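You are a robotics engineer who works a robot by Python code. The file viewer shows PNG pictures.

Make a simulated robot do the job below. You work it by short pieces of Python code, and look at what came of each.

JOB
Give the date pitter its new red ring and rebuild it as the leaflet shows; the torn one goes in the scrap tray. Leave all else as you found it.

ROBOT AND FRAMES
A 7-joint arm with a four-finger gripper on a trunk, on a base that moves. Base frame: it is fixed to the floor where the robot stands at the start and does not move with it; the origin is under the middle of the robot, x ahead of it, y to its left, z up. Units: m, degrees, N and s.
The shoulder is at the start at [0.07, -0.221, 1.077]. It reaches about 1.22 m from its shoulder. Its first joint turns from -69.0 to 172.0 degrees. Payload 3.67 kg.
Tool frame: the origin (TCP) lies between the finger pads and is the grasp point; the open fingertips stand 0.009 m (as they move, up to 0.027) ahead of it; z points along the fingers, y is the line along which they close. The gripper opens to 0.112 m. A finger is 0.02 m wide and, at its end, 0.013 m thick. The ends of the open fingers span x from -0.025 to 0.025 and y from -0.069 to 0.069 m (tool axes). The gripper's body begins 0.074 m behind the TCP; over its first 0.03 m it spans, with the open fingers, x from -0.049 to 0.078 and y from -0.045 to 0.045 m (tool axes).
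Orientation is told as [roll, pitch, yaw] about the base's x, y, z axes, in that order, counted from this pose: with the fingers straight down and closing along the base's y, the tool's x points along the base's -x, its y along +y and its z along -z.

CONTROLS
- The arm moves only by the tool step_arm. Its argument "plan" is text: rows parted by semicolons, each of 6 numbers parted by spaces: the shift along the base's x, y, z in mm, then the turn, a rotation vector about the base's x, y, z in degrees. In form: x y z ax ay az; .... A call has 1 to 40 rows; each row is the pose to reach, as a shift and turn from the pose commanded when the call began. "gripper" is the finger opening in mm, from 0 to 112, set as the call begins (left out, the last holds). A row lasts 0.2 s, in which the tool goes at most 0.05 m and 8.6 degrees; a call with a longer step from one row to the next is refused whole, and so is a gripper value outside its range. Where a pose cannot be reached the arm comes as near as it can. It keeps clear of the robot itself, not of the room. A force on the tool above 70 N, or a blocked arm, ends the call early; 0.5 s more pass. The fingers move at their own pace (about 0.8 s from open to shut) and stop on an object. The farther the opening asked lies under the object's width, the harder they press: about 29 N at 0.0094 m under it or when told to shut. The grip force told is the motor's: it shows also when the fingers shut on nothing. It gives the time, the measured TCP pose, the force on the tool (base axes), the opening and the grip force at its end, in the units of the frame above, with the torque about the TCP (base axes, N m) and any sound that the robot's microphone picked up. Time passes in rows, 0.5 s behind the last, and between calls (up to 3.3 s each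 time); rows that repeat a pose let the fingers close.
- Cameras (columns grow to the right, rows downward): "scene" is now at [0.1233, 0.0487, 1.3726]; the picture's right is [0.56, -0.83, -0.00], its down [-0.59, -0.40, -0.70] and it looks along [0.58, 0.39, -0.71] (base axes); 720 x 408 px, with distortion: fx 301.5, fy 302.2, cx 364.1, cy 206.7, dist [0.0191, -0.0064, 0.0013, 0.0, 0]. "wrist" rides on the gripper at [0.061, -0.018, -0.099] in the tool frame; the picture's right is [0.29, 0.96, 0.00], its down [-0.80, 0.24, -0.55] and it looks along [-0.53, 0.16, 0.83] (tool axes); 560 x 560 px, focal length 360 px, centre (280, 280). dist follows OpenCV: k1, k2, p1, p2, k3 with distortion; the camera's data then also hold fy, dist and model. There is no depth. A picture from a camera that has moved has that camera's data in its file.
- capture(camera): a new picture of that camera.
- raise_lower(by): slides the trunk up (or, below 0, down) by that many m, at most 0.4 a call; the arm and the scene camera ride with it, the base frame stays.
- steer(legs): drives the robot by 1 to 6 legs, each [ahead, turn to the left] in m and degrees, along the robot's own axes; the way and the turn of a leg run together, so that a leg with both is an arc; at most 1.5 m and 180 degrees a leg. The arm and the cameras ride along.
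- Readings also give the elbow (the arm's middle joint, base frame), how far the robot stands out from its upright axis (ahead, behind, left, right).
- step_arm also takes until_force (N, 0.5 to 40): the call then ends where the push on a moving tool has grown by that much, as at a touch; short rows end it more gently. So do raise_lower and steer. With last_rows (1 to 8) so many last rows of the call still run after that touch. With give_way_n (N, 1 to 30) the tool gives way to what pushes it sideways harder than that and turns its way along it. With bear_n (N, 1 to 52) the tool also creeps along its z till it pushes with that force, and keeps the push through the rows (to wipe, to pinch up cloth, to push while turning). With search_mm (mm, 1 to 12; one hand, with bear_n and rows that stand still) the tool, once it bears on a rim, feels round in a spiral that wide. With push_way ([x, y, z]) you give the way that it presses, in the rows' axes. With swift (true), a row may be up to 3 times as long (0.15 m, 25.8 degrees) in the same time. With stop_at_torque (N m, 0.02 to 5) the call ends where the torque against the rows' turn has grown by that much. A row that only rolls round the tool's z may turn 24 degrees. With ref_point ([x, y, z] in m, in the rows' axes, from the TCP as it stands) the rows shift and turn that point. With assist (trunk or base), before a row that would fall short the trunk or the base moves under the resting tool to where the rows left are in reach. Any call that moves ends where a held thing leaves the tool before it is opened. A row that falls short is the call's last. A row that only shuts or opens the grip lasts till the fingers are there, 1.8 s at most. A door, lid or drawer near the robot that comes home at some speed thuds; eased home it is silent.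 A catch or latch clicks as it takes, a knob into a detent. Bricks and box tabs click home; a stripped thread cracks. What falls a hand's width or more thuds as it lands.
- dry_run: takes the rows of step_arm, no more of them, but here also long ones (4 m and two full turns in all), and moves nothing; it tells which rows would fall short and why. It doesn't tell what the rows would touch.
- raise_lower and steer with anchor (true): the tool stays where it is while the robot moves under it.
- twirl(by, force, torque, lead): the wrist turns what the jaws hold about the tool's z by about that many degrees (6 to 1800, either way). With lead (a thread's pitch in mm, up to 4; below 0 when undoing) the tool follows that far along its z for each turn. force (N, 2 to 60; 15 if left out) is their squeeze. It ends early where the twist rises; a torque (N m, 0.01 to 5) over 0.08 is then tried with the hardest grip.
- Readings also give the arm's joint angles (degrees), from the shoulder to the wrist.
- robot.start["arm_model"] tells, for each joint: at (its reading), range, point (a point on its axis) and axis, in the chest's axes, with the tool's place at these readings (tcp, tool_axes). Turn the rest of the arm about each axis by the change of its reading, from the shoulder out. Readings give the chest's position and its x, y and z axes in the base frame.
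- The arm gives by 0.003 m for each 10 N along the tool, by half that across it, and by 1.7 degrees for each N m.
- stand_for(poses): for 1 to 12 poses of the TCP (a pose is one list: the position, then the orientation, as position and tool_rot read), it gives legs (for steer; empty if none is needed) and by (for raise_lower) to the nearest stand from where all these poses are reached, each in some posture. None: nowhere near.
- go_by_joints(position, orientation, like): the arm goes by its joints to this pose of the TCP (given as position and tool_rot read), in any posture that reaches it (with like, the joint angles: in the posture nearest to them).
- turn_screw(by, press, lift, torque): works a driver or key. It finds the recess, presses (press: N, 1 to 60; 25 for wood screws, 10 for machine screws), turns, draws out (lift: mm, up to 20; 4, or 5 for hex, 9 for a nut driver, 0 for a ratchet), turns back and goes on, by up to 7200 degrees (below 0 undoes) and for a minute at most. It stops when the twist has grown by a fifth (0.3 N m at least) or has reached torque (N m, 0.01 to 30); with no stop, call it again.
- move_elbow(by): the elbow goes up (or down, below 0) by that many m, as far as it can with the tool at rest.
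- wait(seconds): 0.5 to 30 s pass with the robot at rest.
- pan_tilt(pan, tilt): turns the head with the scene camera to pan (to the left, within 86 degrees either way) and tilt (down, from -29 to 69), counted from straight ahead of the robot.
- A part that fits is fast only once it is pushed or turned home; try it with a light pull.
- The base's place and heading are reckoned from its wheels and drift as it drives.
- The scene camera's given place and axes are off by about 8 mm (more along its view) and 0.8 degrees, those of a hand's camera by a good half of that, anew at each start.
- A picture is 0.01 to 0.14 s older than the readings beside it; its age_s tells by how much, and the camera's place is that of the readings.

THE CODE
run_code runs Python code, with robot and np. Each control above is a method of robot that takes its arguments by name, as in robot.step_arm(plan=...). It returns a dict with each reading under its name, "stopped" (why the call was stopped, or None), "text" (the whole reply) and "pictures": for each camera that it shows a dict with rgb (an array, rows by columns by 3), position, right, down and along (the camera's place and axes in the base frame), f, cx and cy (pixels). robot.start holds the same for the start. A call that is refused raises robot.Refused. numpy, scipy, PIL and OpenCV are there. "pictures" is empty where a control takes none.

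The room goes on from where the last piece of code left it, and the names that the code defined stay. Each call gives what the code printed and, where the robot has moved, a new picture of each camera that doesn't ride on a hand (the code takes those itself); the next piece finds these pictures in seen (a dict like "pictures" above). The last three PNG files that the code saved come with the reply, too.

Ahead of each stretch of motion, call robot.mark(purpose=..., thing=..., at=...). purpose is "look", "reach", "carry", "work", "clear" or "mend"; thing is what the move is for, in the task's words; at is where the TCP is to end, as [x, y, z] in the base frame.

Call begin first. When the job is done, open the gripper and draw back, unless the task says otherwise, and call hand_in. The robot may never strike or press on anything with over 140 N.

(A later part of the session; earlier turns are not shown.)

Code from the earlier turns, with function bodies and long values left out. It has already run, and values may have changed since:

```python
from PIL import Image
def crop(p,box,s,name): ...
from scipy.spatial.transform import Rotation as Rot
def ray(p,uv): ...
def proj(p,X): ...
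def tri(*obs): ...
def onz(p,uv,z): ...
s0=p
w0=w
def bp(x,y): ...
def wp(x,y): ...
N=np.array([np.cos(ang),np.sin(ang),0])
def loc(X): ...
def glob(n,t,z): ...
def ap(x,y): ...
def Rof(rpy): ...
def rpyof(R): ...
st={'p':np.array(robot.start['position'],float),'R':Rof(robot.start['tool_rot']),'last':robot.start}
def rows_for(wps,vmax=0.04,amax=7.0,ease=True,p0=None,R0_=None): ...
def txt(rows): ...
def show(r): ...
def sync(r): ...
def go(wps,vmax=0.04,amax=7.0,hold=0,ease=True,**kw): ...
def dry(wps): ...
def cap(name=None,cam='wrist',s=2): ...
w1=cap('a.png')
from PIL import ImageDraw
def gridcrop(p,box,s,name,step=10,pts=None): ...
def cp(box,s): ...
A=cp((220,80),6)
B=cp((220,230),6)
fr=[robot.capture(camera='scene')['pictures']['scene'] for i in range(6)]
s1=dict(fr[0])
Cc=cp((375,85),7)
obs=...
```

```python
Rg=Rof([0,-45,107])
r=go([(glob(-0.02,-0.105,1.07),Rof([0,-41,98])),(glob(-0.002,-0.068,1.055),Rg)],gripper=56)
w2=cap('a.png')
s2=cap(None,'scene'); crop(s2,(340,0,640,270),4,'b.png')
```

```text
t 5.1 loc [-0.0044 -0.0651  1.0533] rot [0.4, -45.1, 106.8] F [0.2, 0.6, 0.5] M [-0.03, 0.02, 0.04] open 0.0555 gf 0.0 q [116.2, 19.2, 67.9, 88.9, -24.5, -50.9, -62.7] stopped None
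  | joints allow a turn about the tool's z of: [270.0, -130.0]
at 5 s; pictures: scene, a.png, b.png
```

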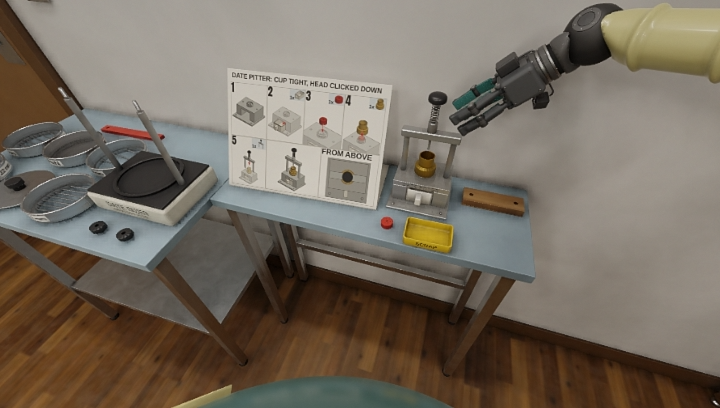

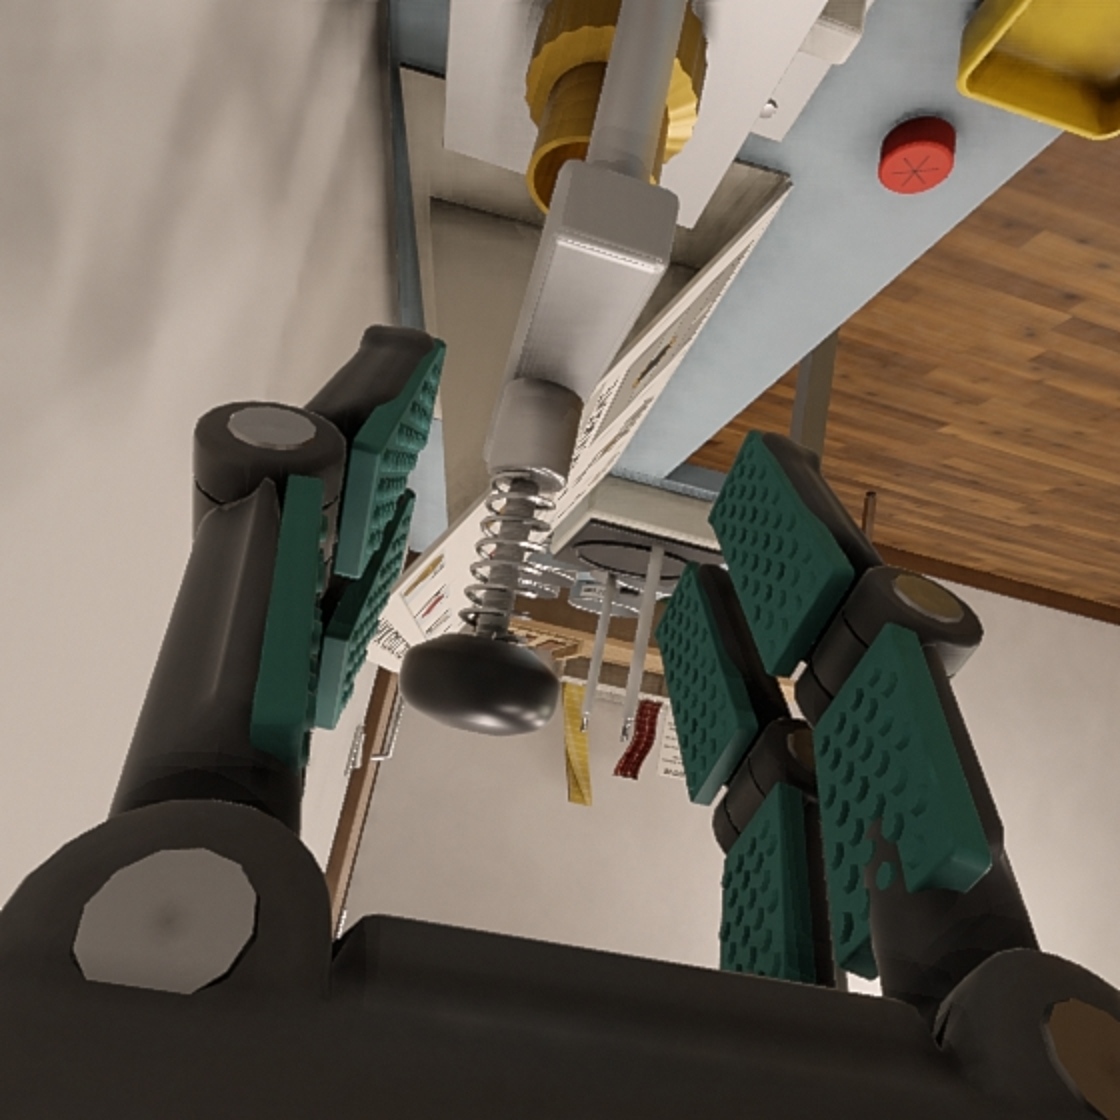

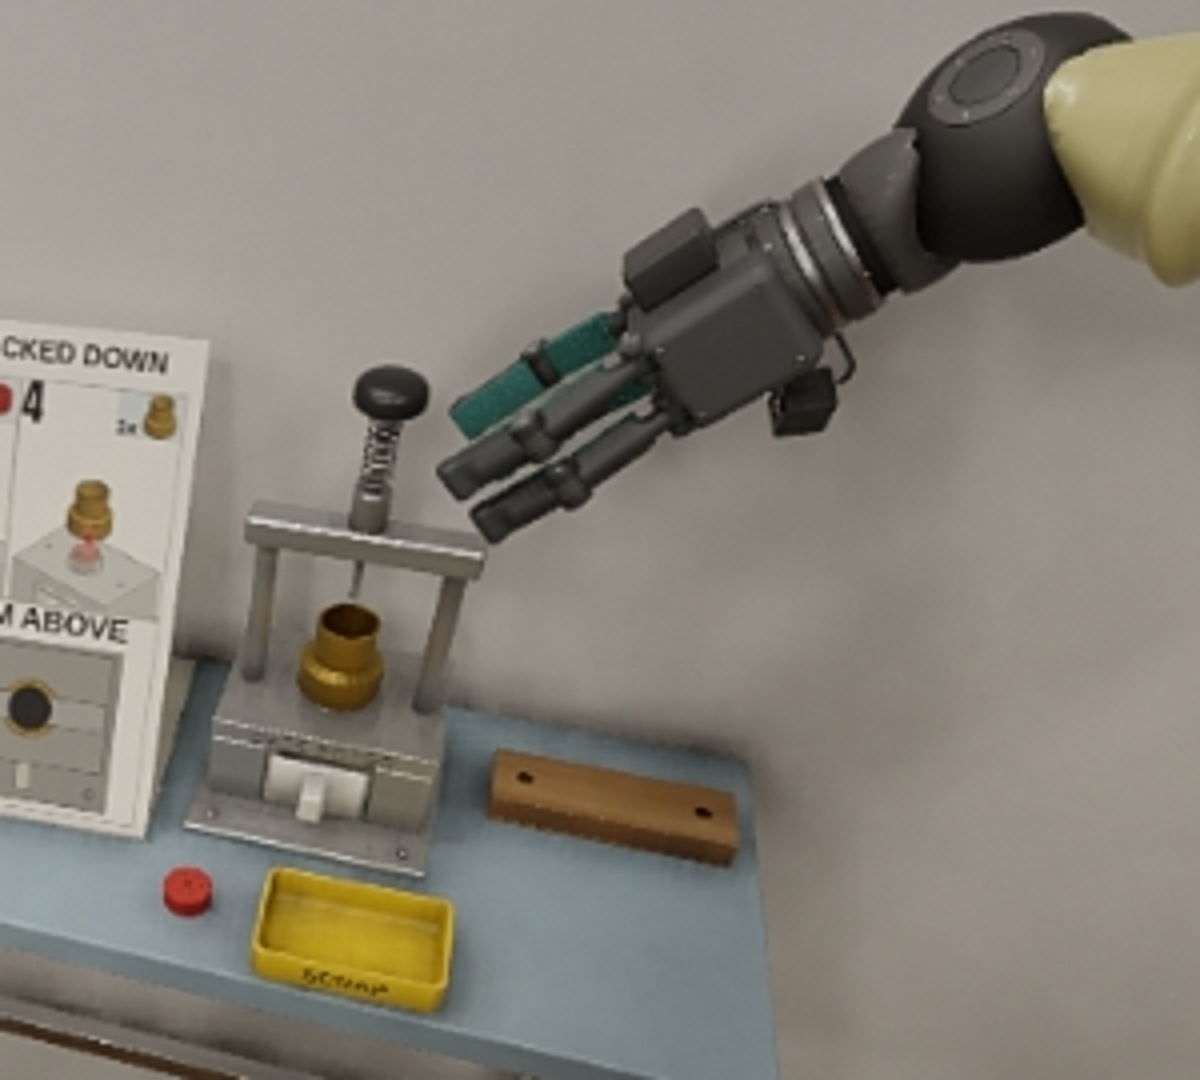

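```python
def camR(p): return np.array([p['right'],p['down'],p['along']],float).T
w0['tcp']=np.array(robot.start['position']);w0['R']=Rof(robot.start['tool_rot'])
for w in (w0,w1,w2):
    print(w['R'].T@(w['position']-w['tcp']), (w['R'].T@camR(w)).T.round(4).tolist())
def side(p,boxes,s,name):
    ims=[]
    for b in boxes:
        gridcrop(p,b,s,'/tmp/t.png'); ims.append(Image.open('/tmp/t.png').copy())
    W=sum(i.width for i in ims);H=max(i.height for i in ims);o=Image.new('RGB',(W,H));x=0
    for i in ims:o.paste(i,(x,0));x+=i.width
    o.save(name)
side(w1,[(70,140,140,310),(385,220,485,390)],7,'a.png')
side(w2,[(150,150,240,330),(315,190,405,370)],7,'b.png')
```

```text
[ 0.0619 -0.0166 -0.0987] [[0.2883, 0.9575, 0.0002], [-0.7969, 0.2399, -0.5545], [-0.5309, 0.1597, 0.8323]]
[ 0.06093065 -0.01932749 -0.09908403] [[0.2862, 0.9582, -0.0016], [-0.7966, 0.237, -0.5561], [-0.5324, 0.1604, 0.8311]]
[ 0.06105631 -0.0178233  -0.09936391] [[0.2872, 0.9579, 0.0014], [-0.7973, 0.24, -0.554], [-0.5309, 0.158, 0.8325]]
at 5 s; pictures: a.png, t.png, b.png
```

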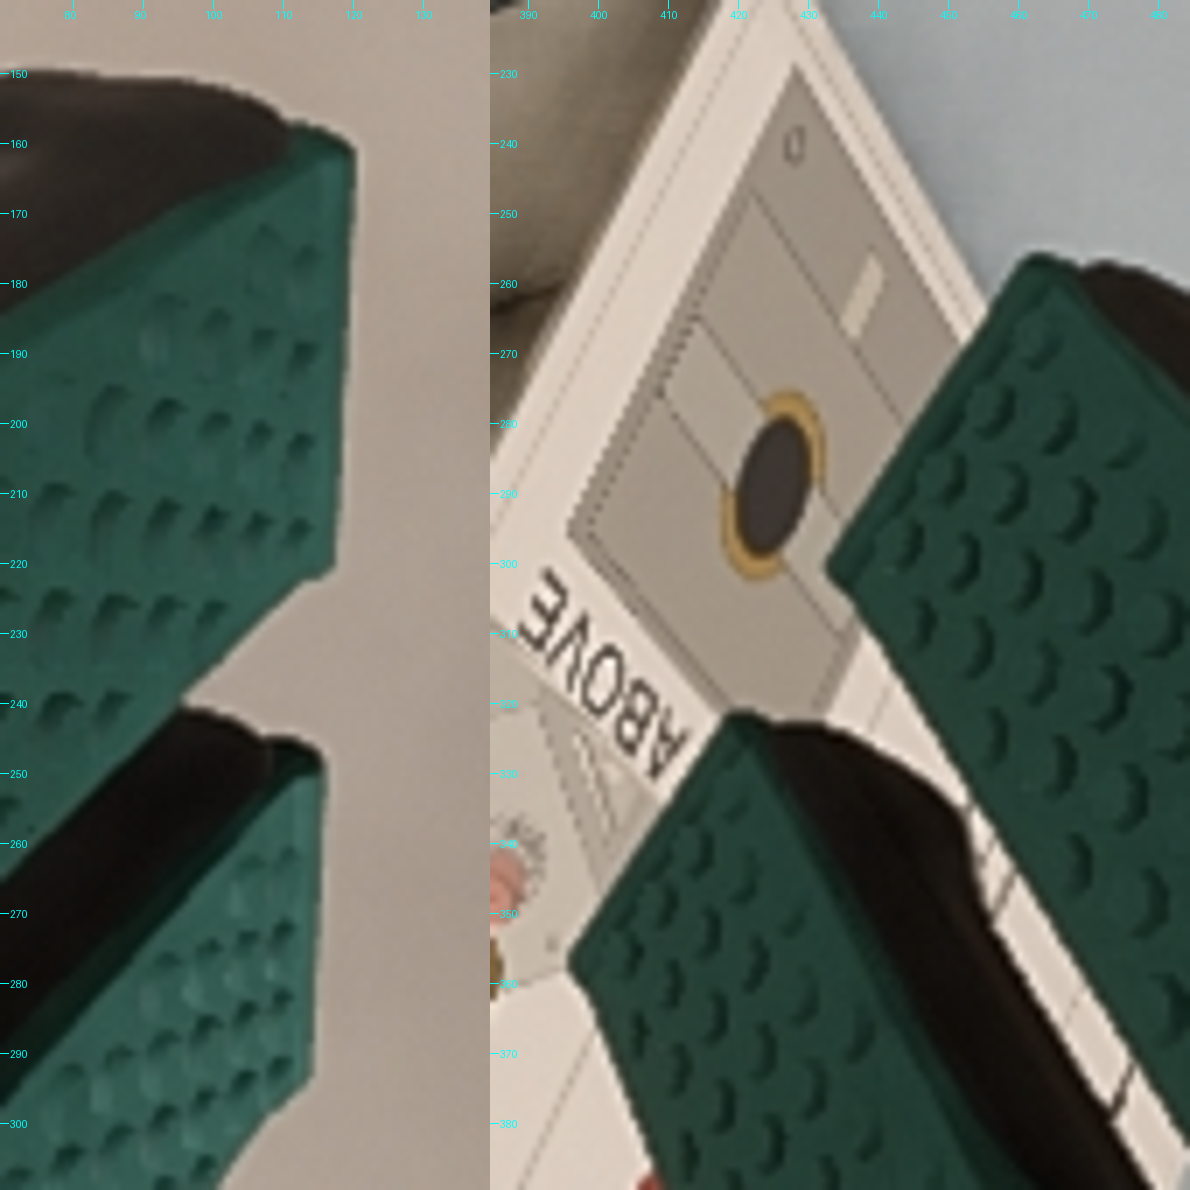

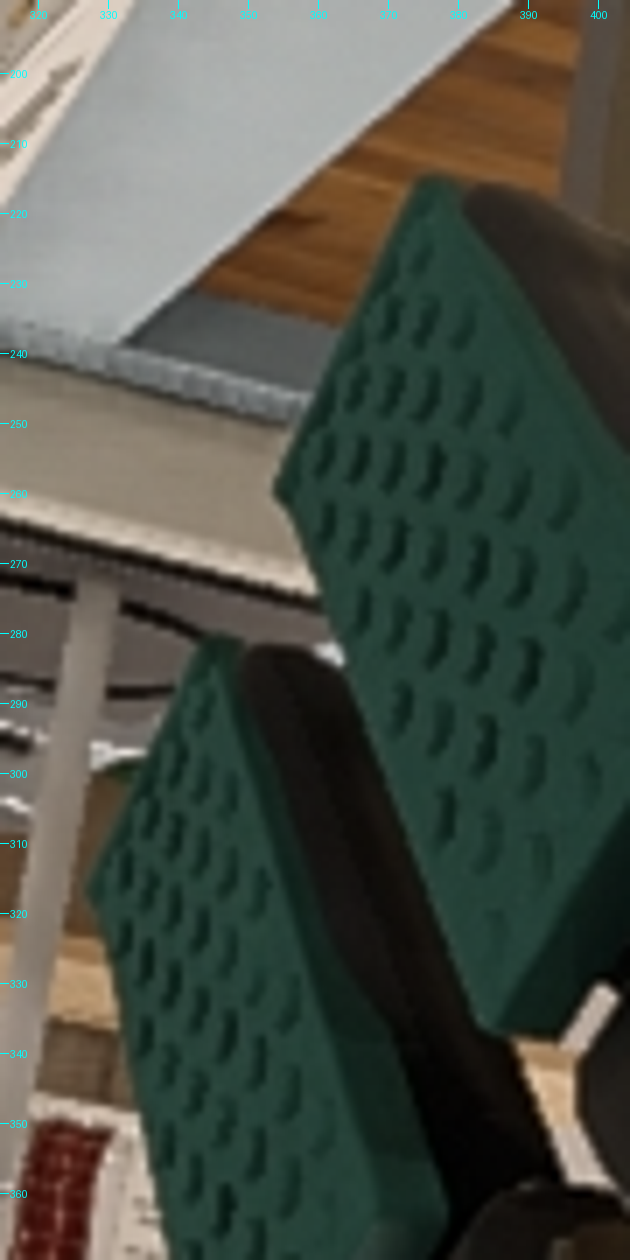

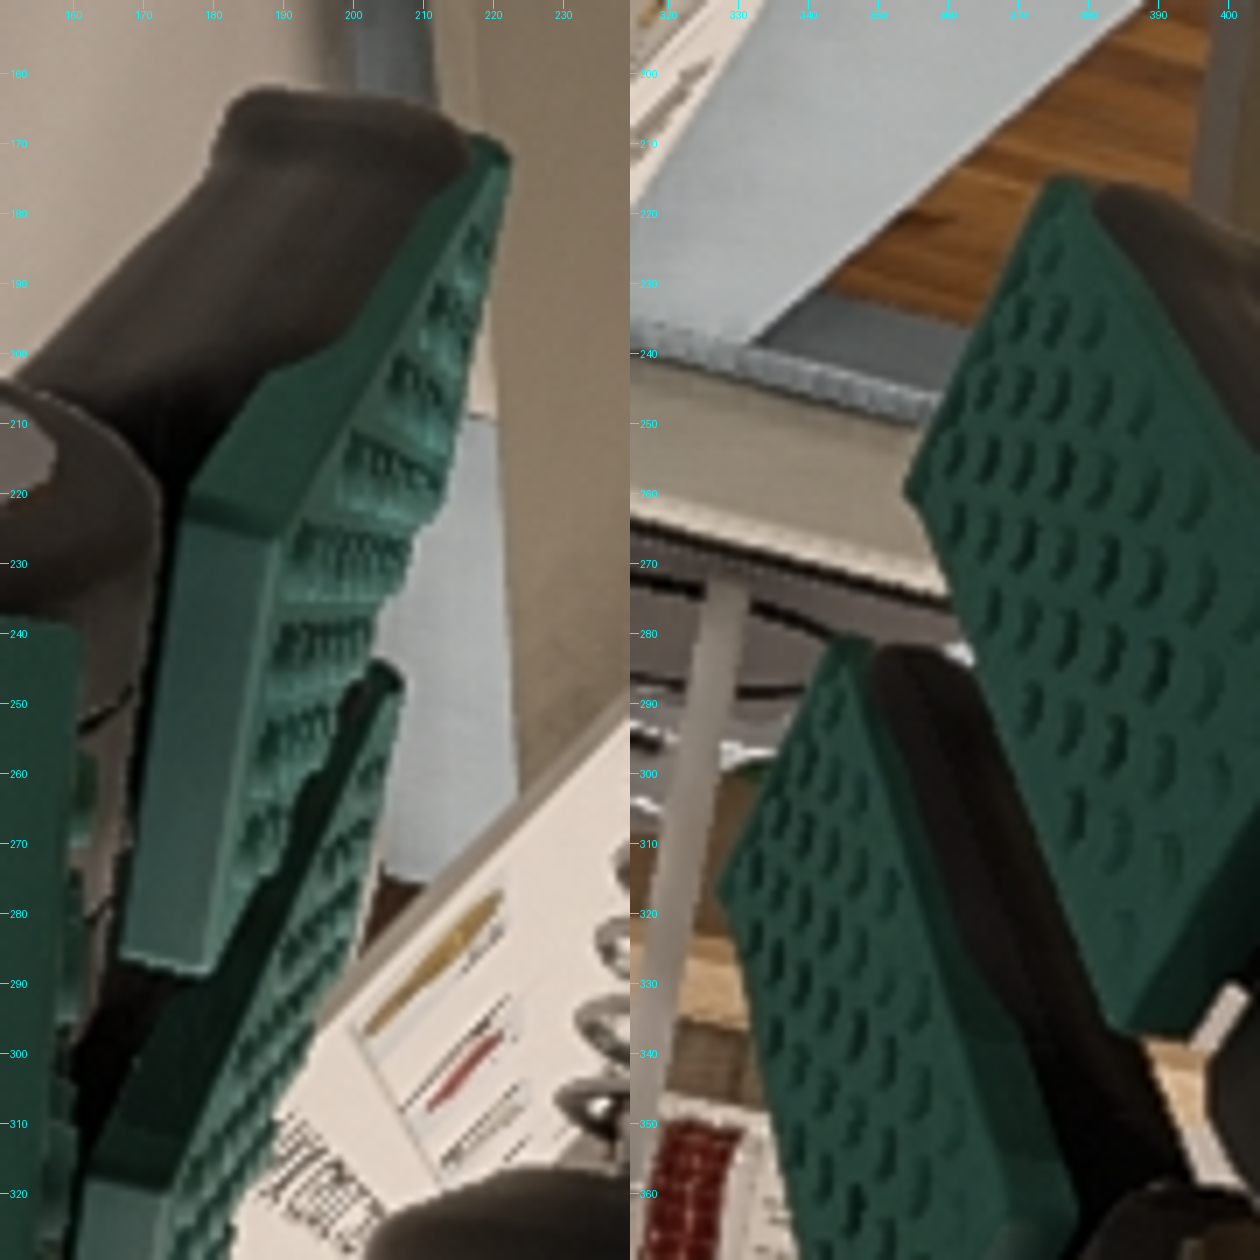

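```python
from scipy.optimize import least_squares
import os
Rct=np.array([[0.2875,0.9578,0.0],[-0.7970,0.2392,-0.5546],[-0.5312,0.1594,0.8321]]).T
U,_,Vt=np.linalg.svd(Rct);Rct=U@Vt
pct=np.array([0.0612,-0.0180,-0.0991])
a1=cp((70,140),7);a2=lambda x,y:cp((385,220),7)(x-490,y)
b1=cp((150,150),7);b2=lambda x,y:cp((315,190),7)(x-630,y)
# (opening idx, sx, which x (0 outer,1 inner), sy, uv)
fing=[(0,1,0,-1,a1(357,148)),(0,1,1,-1,a1(334,572)),(0,-1,1,-1,a1(326,758)),(0,-1,0,-1,a1(313,1078)),
(0,1,0,1,a2(1026,256)),(0,1,1,1,a2(824,570)),(0,-1,1,1,a2(731,712)),(0,-1,0,1,a2(566,964)),
(1,1,0,-1,b1(513,155)),(1,1,1,-1,b1(440,512)),(1,-1,1,-1,b1(405,680)),(1,-1,0,-1,b1(358,955)),
(1,1,0,1,b2(1046,177)),(1,1,1,1,b2(903,488)),(1,-1,1,1,b2(833,637)),(1,-1,0,1,b2(716,890))]
def pc(Xt,d):
    R=Rot.from_rotvec(d[3:6]).as_matrix()@Rct; c=R.T@(Xt-pct-d[:3]); return np.array([279.5+360.1*c[0]/c[2],279.5+360.1*c[1]/c[2]])
def fres(d,f):
    xo,xi,h0,h1,z0,z1=f; r=[]
    for o,sx,wh,sy,uv in fing:
        r+=list((pc(np.array([sx*(xo,xi)[wh],sy*(h0,h1)[o],(z0,z1)[o]]),d)-uv)/0.7)
    r+=[(xo-.0245)/.0007,(xi-.0052)/.0007,(h0-.0562)/.0007,(h1-.028)/.0007,(z0-.0088)/.0007]
    return r
def f(x): return np.array(fres(x[:6],x[6:])+list(x[:3]/.003)+list(x[3:6]/np.radians(.35)))
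so=least_squares(f,np.r_[np.zeros(6),.025,.005,.056,.028,.009,.025],x_scale=0.001)
print((so.x[:3]*1000).round(1),np.degrees(so.x[3:6]).round(2),(so.x[6:]*1000).round(1)); print(so.fun.round(1))
gridcrop(w2,(230,20,380,260),5,'a.png')
gridcrop(w2,(340,20,500,120),7,'b.png')
```

```text
[ 4.2 -1.4  1.7] [0.3  0.25 0.4 ] [24.7  5.1 56.1 27.9  8.7 25. ]
[-0.2  0.6  0.3 -0.5  0.1  0.2 -0.4  0.2  0.5  0.1 -0.1 -0.2 -0.5  0.2
  0.1 -0.7  0.6 -0.1  0.4 -0.1  0.6 -0.8 -1.7  0.7  0.5  0.1 -0.3  0.6
  0.  -0.1 -0.1 -0.4  0.3 -0.1 -0.2 -0.1 -0.1  1.4 -0.5  0.6  0.8  0.7
  1.1]
at 5 s; pictures: a.png, b.png
```

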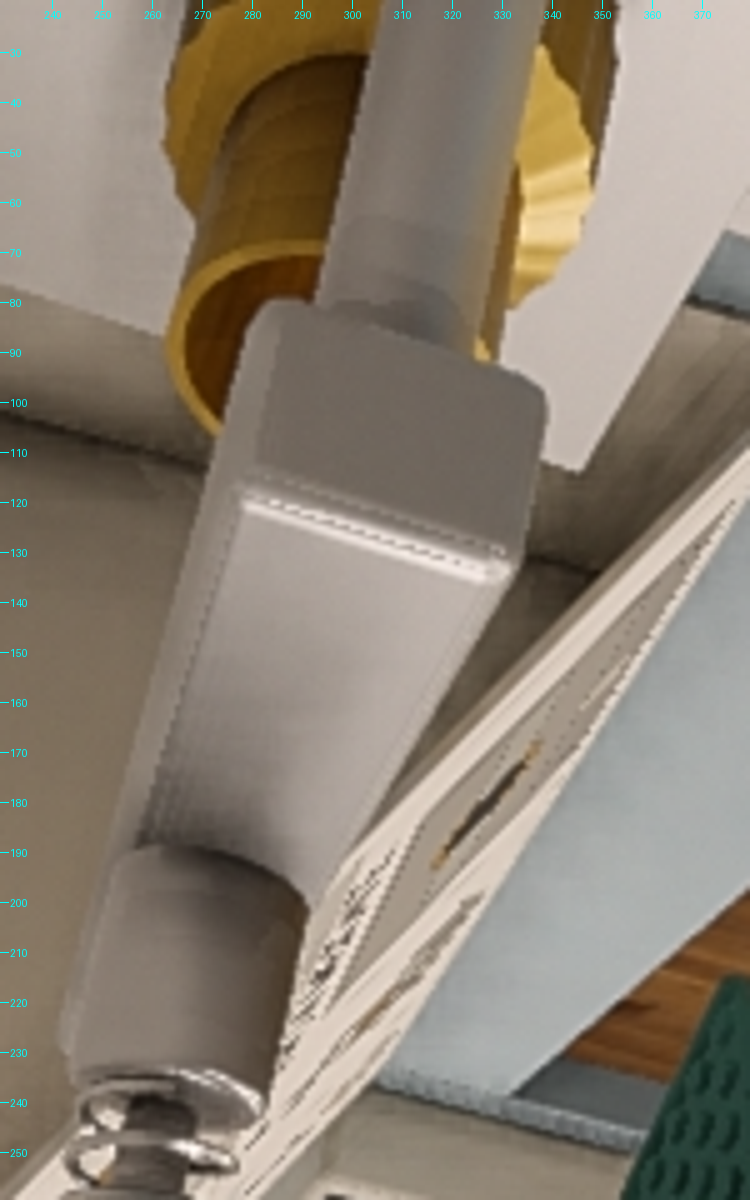

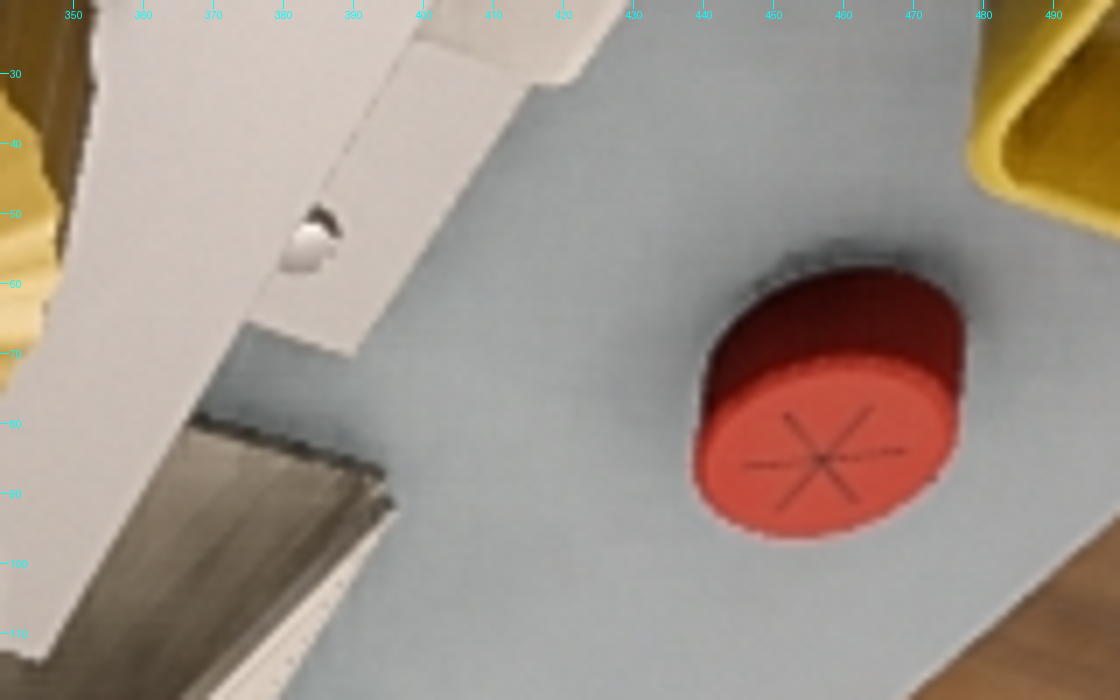

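```python
D=cp((230,20),5);E=cp((340,20),7)
views={'w0':w0,'w1':w1,'w2':w2,'s':s1}
OBS=[]
for k,o in obs.items():
    if k.startswith('bar'): continue
    for p_,uv in o:
        nm=[n for n,v in views.items() if v is p_][0]; OBS.append((k,nm,uv,0.6))
OBS+=[('ring','w2',E(822,459),.4),('plateFL','w2',E(354,356),.6),('topFL','w2',D(581,471),.5),('screwL','w2',E(307,240),.8),('knob','w2',(239.5,341.5),1.),
('topBR','w1',A(108,704),.6)]
def corr(p,d,kind):
    q=dict(p); Rc=camR(p)
    if kind=='w':
        Rt=Rc@Rct.T
        q['position']=np.array(p['position'])+Rt@d[:3]; Rn=Rt@Rot.from_rotvec(d[3:6]).as_matrix()@Rct
        q['cx']=279.5;q['cy']=279.5
    else:
        q['position']=np.array(p['position'])+d[:3]; Rn=Rot.from_rotvec(d[3:6]).as_matrix()@Rc
    U,_,Vt=np.linalg.svd(Rn);Rn=U@Vt
    q['right'],q['down'],q['along']=Rn.T; return q
P0=dict(cn=0,ct=0,yaw=0,zt=.879,a=.05,a2=.05,b=.07,pa=.085,pb=.076,zp=.815,sa=.07,sb=.06,zs=.817,zc=.934,zk=1.078,hn=.008,ht=-.183,hyaw=0,hs=.055,zh=.831,rn=-.141,rt=.0615,zr=.824)
def model(m):
    c,s=np.cos(m['yaw']),np.sin(m['yaw'])
    g=lambda n,t,z:glob(m['cn']+c*n-s*t,m['ct']+s*n+c*t,z)
    hc,hs_=np.cos(m['hyaw']),np.sin(m['hyaw'])
    return dict(topFR=g(-m['a'],-m['b'],m['zt']),topFL=g(-m['a'],m['b'],m['zt']),topBR=g(m['a2'],-m['b'],m['zt']),topBL=g(m['a2'],m['b'],m['zt']),
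     plateFR=g(-m['pa'],-m['pb'],m['zp']),plateFL=g(-m['pa'],m['pb'],m['zp']),screwR=g(-m['sa'],-m['sb'],m['zs']),screwL=g(-m['sa'],m['sb'],m['zs']),
     cuptop=g(0,0,m['zc']),knob=g(0,0,m['zk']),baseL=g(0,m['hs'],m['zt']),baseR=g(0,-m['hs'],m['zt']),
     holeL=glob(m['hn']-hs_*m['hs'],m['ht']+hc*m['hs'],m['zh']),holeR=glob(m['hn']+hs_*m['hs'],m['ht']-hc*m['hs'],m['zh']),ring=glob(m['rn'],m['rt'],m['zr']))
def bundle():
    global dW,dS,M,VC
    keys=list(P0); wn=[k for k in views if k[0]=='w']
    def un(x): return x[:6],x[6:12],x[12:18],dict(zip(keys,x[18:18+len(keys)])),x[18+len(keys):].reshape(-1,6)
    def cams(dw,ds,e):
        vc={}
        for k,v in views.items():
            vc[k]=corr(corr(v,dw,'w'),e[wn.index(k)],'s') if k[0]=='w' else corr(v,ds,'s')
        return vc
    def f(x):
        dw,ff,ds,m,e=un(x); pts=model(m); vc=cams(dw,ds,e); r=[]
        for k,nm,uv,sg in OBS: r+=list((proj(vc[nm],pts[k])-uv)/sg)
        r+=fres(dw,ff)+list(dw[:3]/.003)+list(dw[3:]/np.radians(.35))+list(ds[:3]/.007)+list(ds[3:]/np.radians(.7))
        r+=list(e[:,:3].ravel()/.0007)+list(e[:,3:].ravel()/np.radians(.08))
        return np.array(r)
    x0=np.r_[so.x,np.zeros(6),[P0[k] for k in keys],np.zeros(6*len(wn))]
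    s=least_squares(f,x0,x_scale=.001,loss='soft_l1')
    dW,ff,dS,M,e=un(s.x); VC=cams(dW,dS,e)
    sd=np.sqrt(np.diag(np.linalg.pinv(s.jac.T@s.jac)))
    print('dW',(dW[:3]*1e3).round(1),np.degrees(dW[3:]).round(2),'dS',(dS[:3]*1e3).round(1),np.degrees(dS[3:]).round(2))
    print({k:(round(float(np.degrees(v) if 'yaw' in k else v*1e3),2),round(float(np.degrees(sd[18+i]) if 'yaw' in k else sd[18+i]*1e3),1)) for i,(k,v) in enumerate(M.items())})
    print([(k,nm,(s.fun[2*i:2*i+2]*sg).round(1).tolist()) for i,(k,nm,uv,sg) in enumerate(OBS) if np.abs(s.fun[2*i:2*i+2]).max()>1.3])
    print((e[:,:3]*1e3).round(1).tolist())
bundle()
def gp(n,t,z):
    c,s=np.cos(M['yaw']),np.sin(M['yaw']); return glob(M['cn']+c*n-s*t,M['ct']+s*n+c*t,z)
def box(n0,n1,t0,t1,z0,z1,g=None,k=25):
    g=g or gp; out=[]
    for u in np.linspace(0,1,k):
        for a in (0,1):
            for b in (0,1):
                out+=[g(n0+(n1-n0)*u,(t0,t1)[a],(z0,z1)[b]),g((n0,n1)[a],t0+(t1-t0)*u,(z0,z1)[b]),g((n0,n1)[a],(t0,t1)[b],z0+(z1-z0)*u)]
    return np.array(out)
def circ(c,r,k=40): return np.array([c+r*np.array([np.cos(a),np.sin(a),0]) for a in np.linspace(0,2*np.pi,k,endpoint=False)])
bx=box(-.01,.01,-.067,.067,M['zt']+.104,M['zt']+.12)
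gridcrop(w2,(230,20,380,260),5,'a.png',pts=proj(VC['w2'],bx))
gridcrop(w1,(220,230,420,430),6,'b.png',pts=proj(VC['w1'],bx))
```

```text
dW [ 4.3 -1.5  1.2] [0.27 0.3  0.39] dS [ 1.1 -0.2 -5.6] [-0.11  0.16  0.06]
{'cn': (-0.14, 0.8), 'ct': (0.19, 1.5), 'yaw': (0.01, 0.2), 'zt': (871.11, 1.9), 'a': (50.4, 0.6), 'a2': (53.39, 1.2), 'b': (69.62, 0.5), 'pa': (85.22, 0.8), 'pb': (77.02, 0.6), 'zp': (808.04, 2.4), 'sa': (70.99, 0.7), 'sb': (61.67, 0.5), 'zs': (810.23, 2.4), 'zc': (924.85, 1.8), 'zk': (1070.88, 1.0), 'hn': (8.97, 1.9), 'ht': (-184.14, 1.4), 'hyaw': (0.32, 0.8), 'hs': (54.54, 0.6), 'zh': (821.34, 3.3), 'rn': (-141.55, 1.0), 'rt': (61.03, 1.8), 'zr': (816.16, 2.4)}
[('plateFR', 'w0', [1.2, 0.4])]
[[0.2, -0.0, 0.0], [-0.3, 0.1, 0.1], [0.1, -0.1, -0.1]]
at 5 s; pictures: a.png, b.png
```

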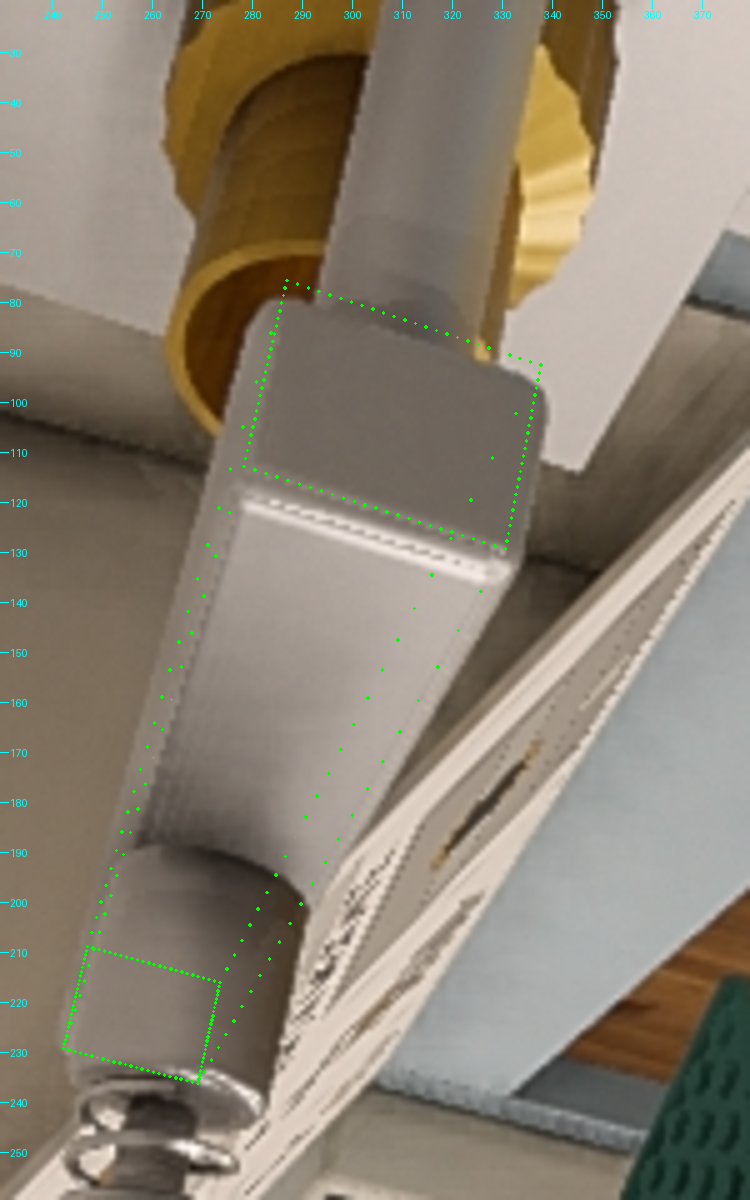

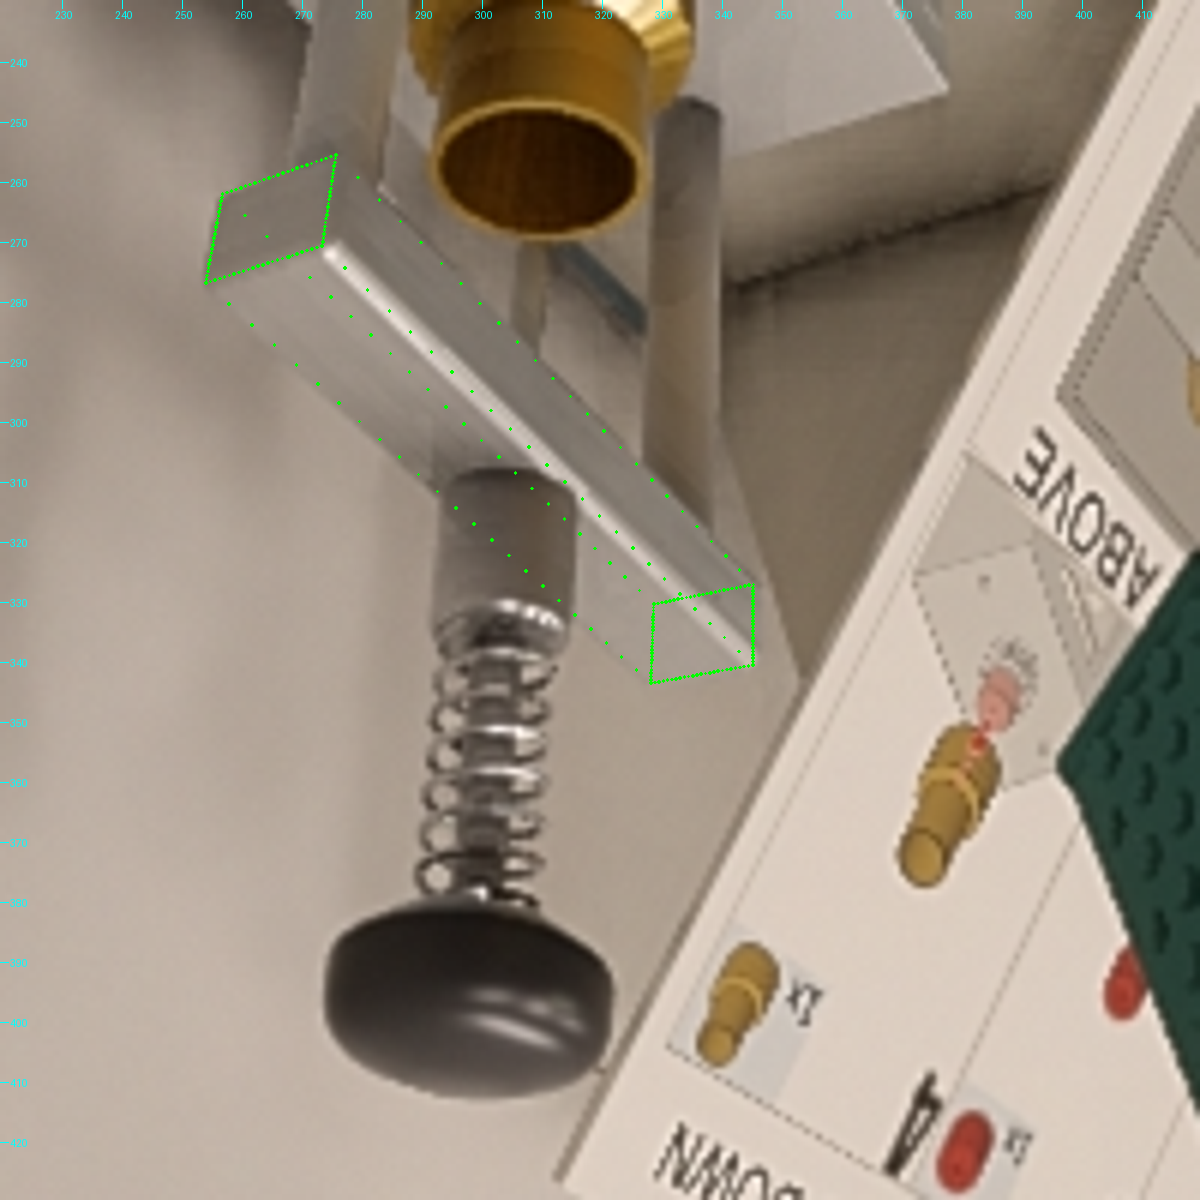

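```python
r=go([(glob(0.0015,-0.009,0.991),Rg)],vmax=0.025,gripper=44)
w3=cap('a.png')
s2=cap(None,'scene'); crop(s2,(360,20,600,240),5,'b.png')
def tcpof(w): 
    Rt=camR(w)@Rct.T; U,_,Vt=np.linalg.svd(Rt);Rt=U@Vt
    return np.array(w['position'])-Rt@pct,Rt
print(loc(tcpof(w3)[0]),rpyof(tcpof(w3)[1]))
```

```text
t 6.5 loc [ 0.0017 -0.0064  0.9887] rot [0.3, -45.1, 106.9] F [-0.2, -0.1, -0.4] M [0.0, 0.0, -0.02] open 0.0436 gf 0.1 q [112.8, 13.6, 66.4, 88.2, -25.4, -44.6, -62.5] stopped None
  | joints allow a turn about the tool's z of: [250.0, -130.0]
[ 0.0014 -0.0063  0.9903] [  0.2046491  -45.15706302 106.89432149]
at 6 s; pictures: scene, a.png, b.png
```

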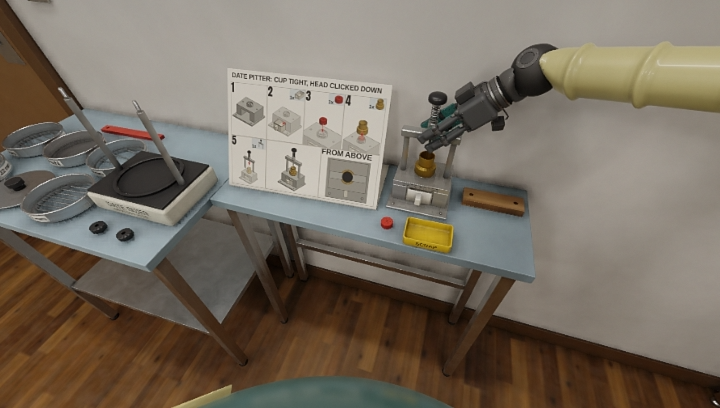

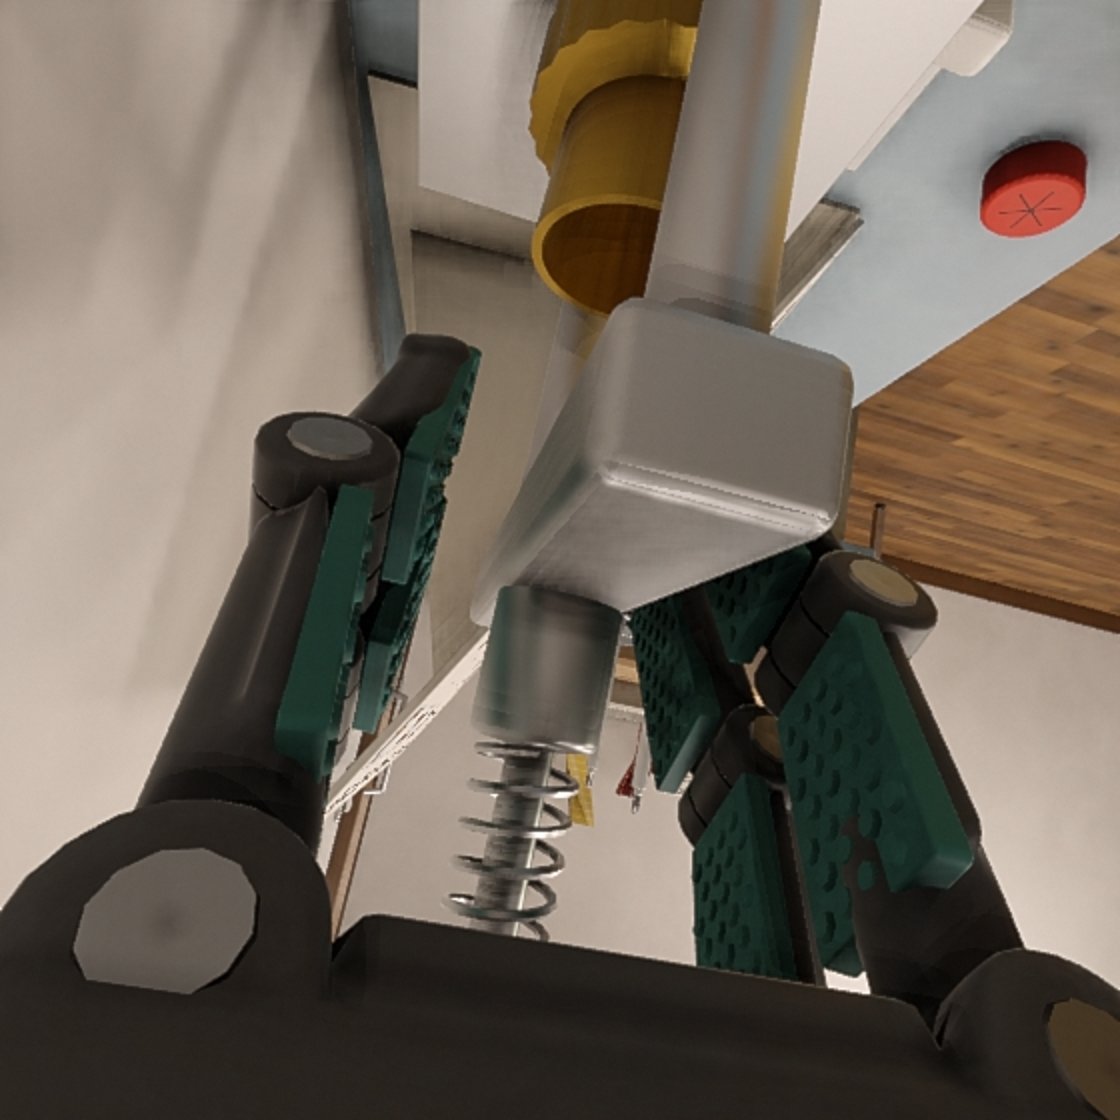

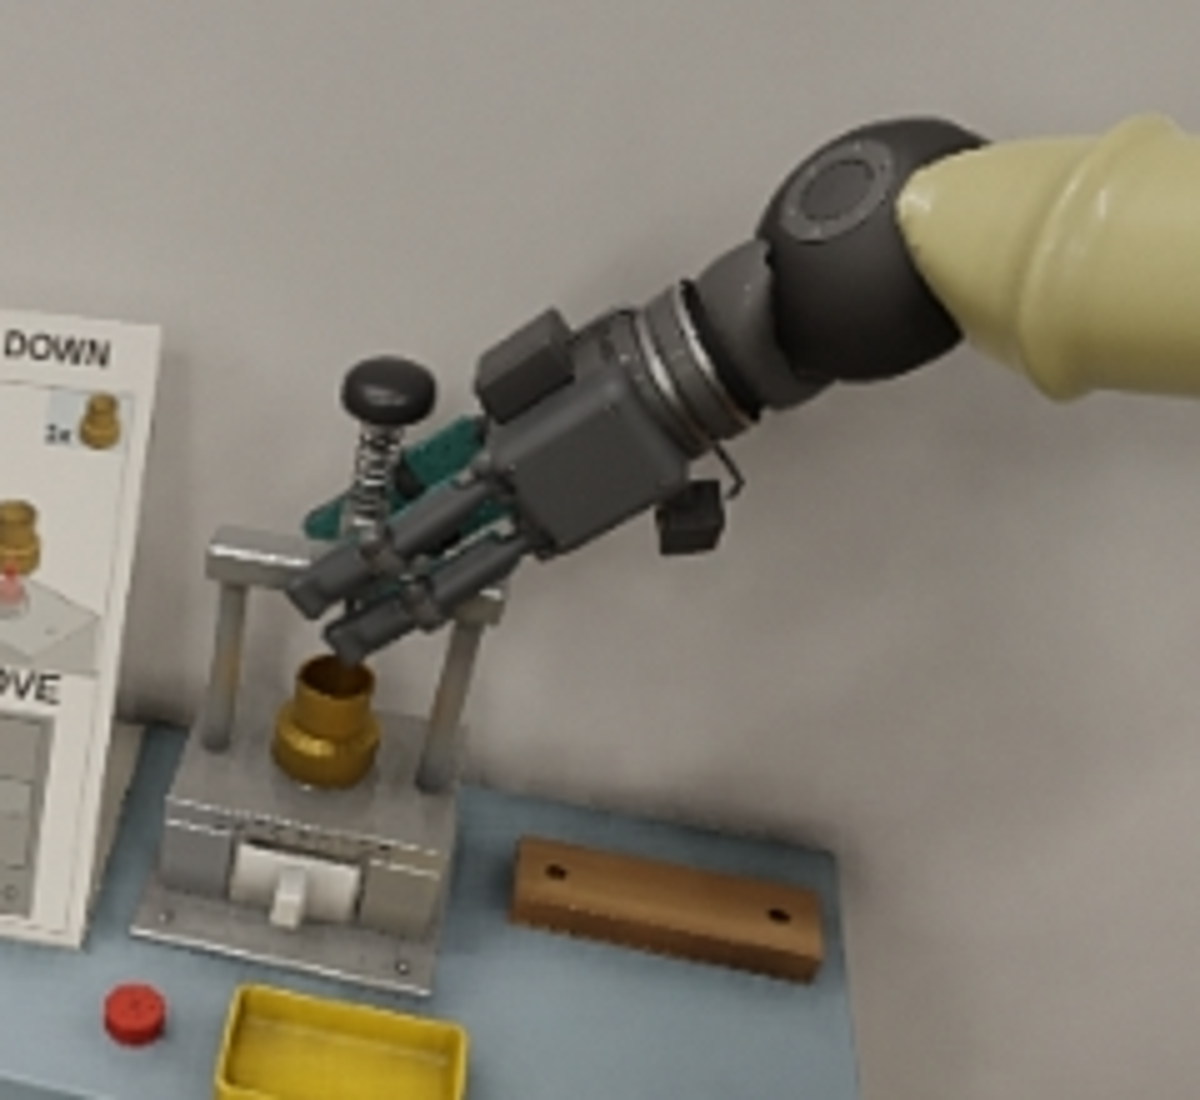

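```python
def cw(w): return corr(w,dW,'w')
bx=box(-.0107,.0113,-.067,.067,.976,.992)
gridcrop(w3,(220,120,450,350),5,'a.png',pts=proj(cw(w3),bx))
```

```text
at 6 s; pictures: a.png
```

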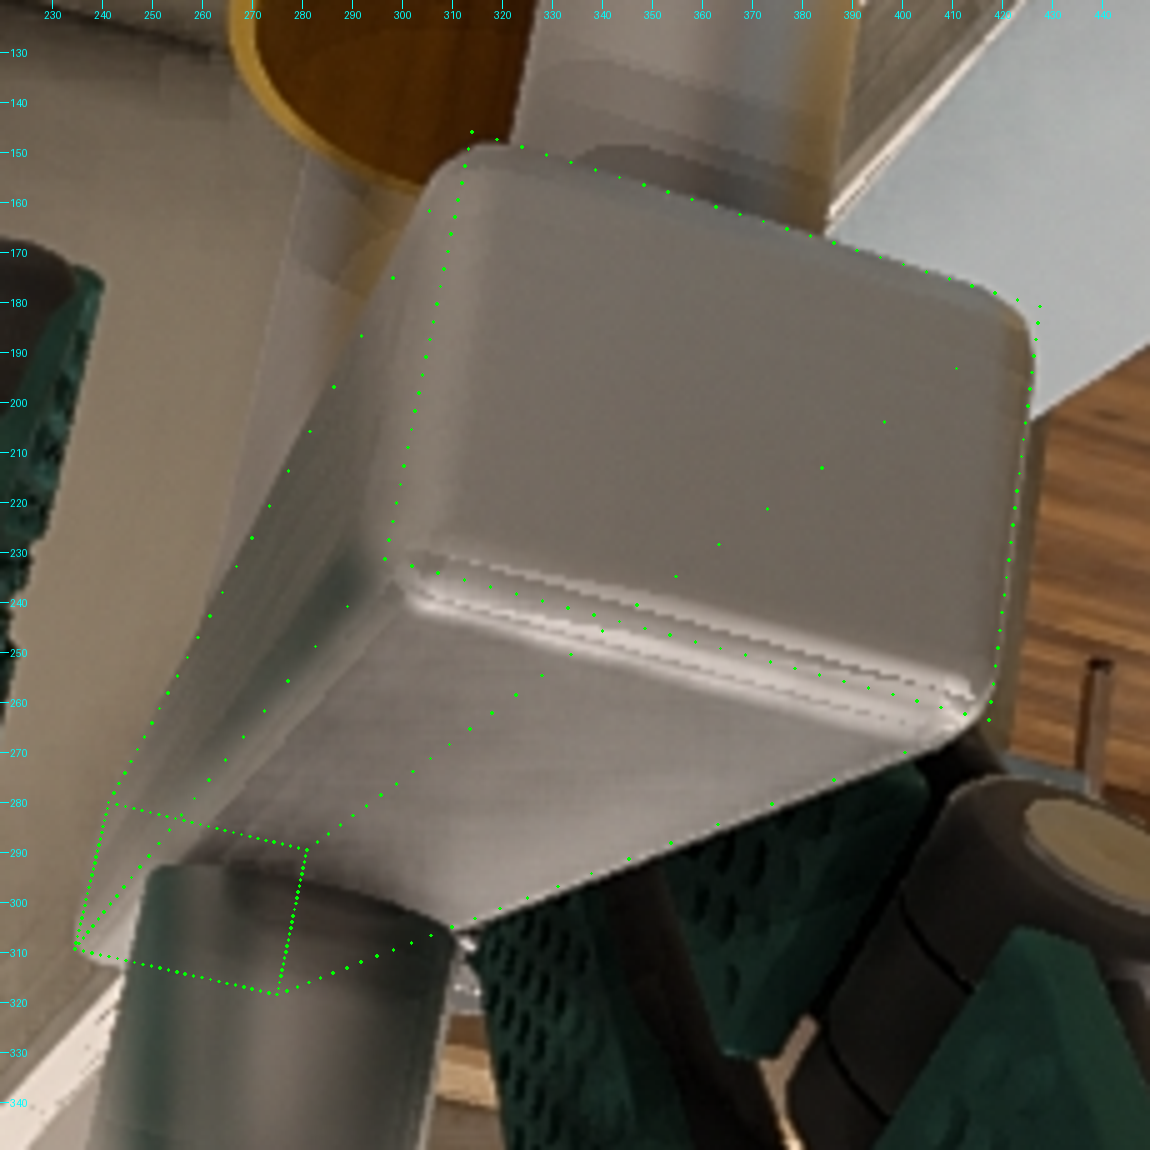

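```python
r=go([(st['p']-0.001*N,Rg)],gripper=0,hold=2)
w4=cap('a.png')
print(loc(tcpof(w4)[0]),rpyof(tcpof(w4)[1]))
```

```text
t 7.1 loc [ 0.0019 -0.0087  0.9897] rot [0.3, -45.1, 106.9] F [1.0, -0.8, 0.7] M [0.04, -0.03, 0.07] open 0.0237 gf 28.9 q [112.9, 13.8, 66.4, 88.4, -25.4, -44.7, -62.5] stopped None
  | mean force: [0.13, -0.49, 0.02]
  | joints allow a turn about the tool's z of: [250.0, -130.0]
[ 0.0016 -0.0073  0.9895] [  0.22655263 -45.14960097 106.95530288]
at 7 s; pictures: scene, a.png
```

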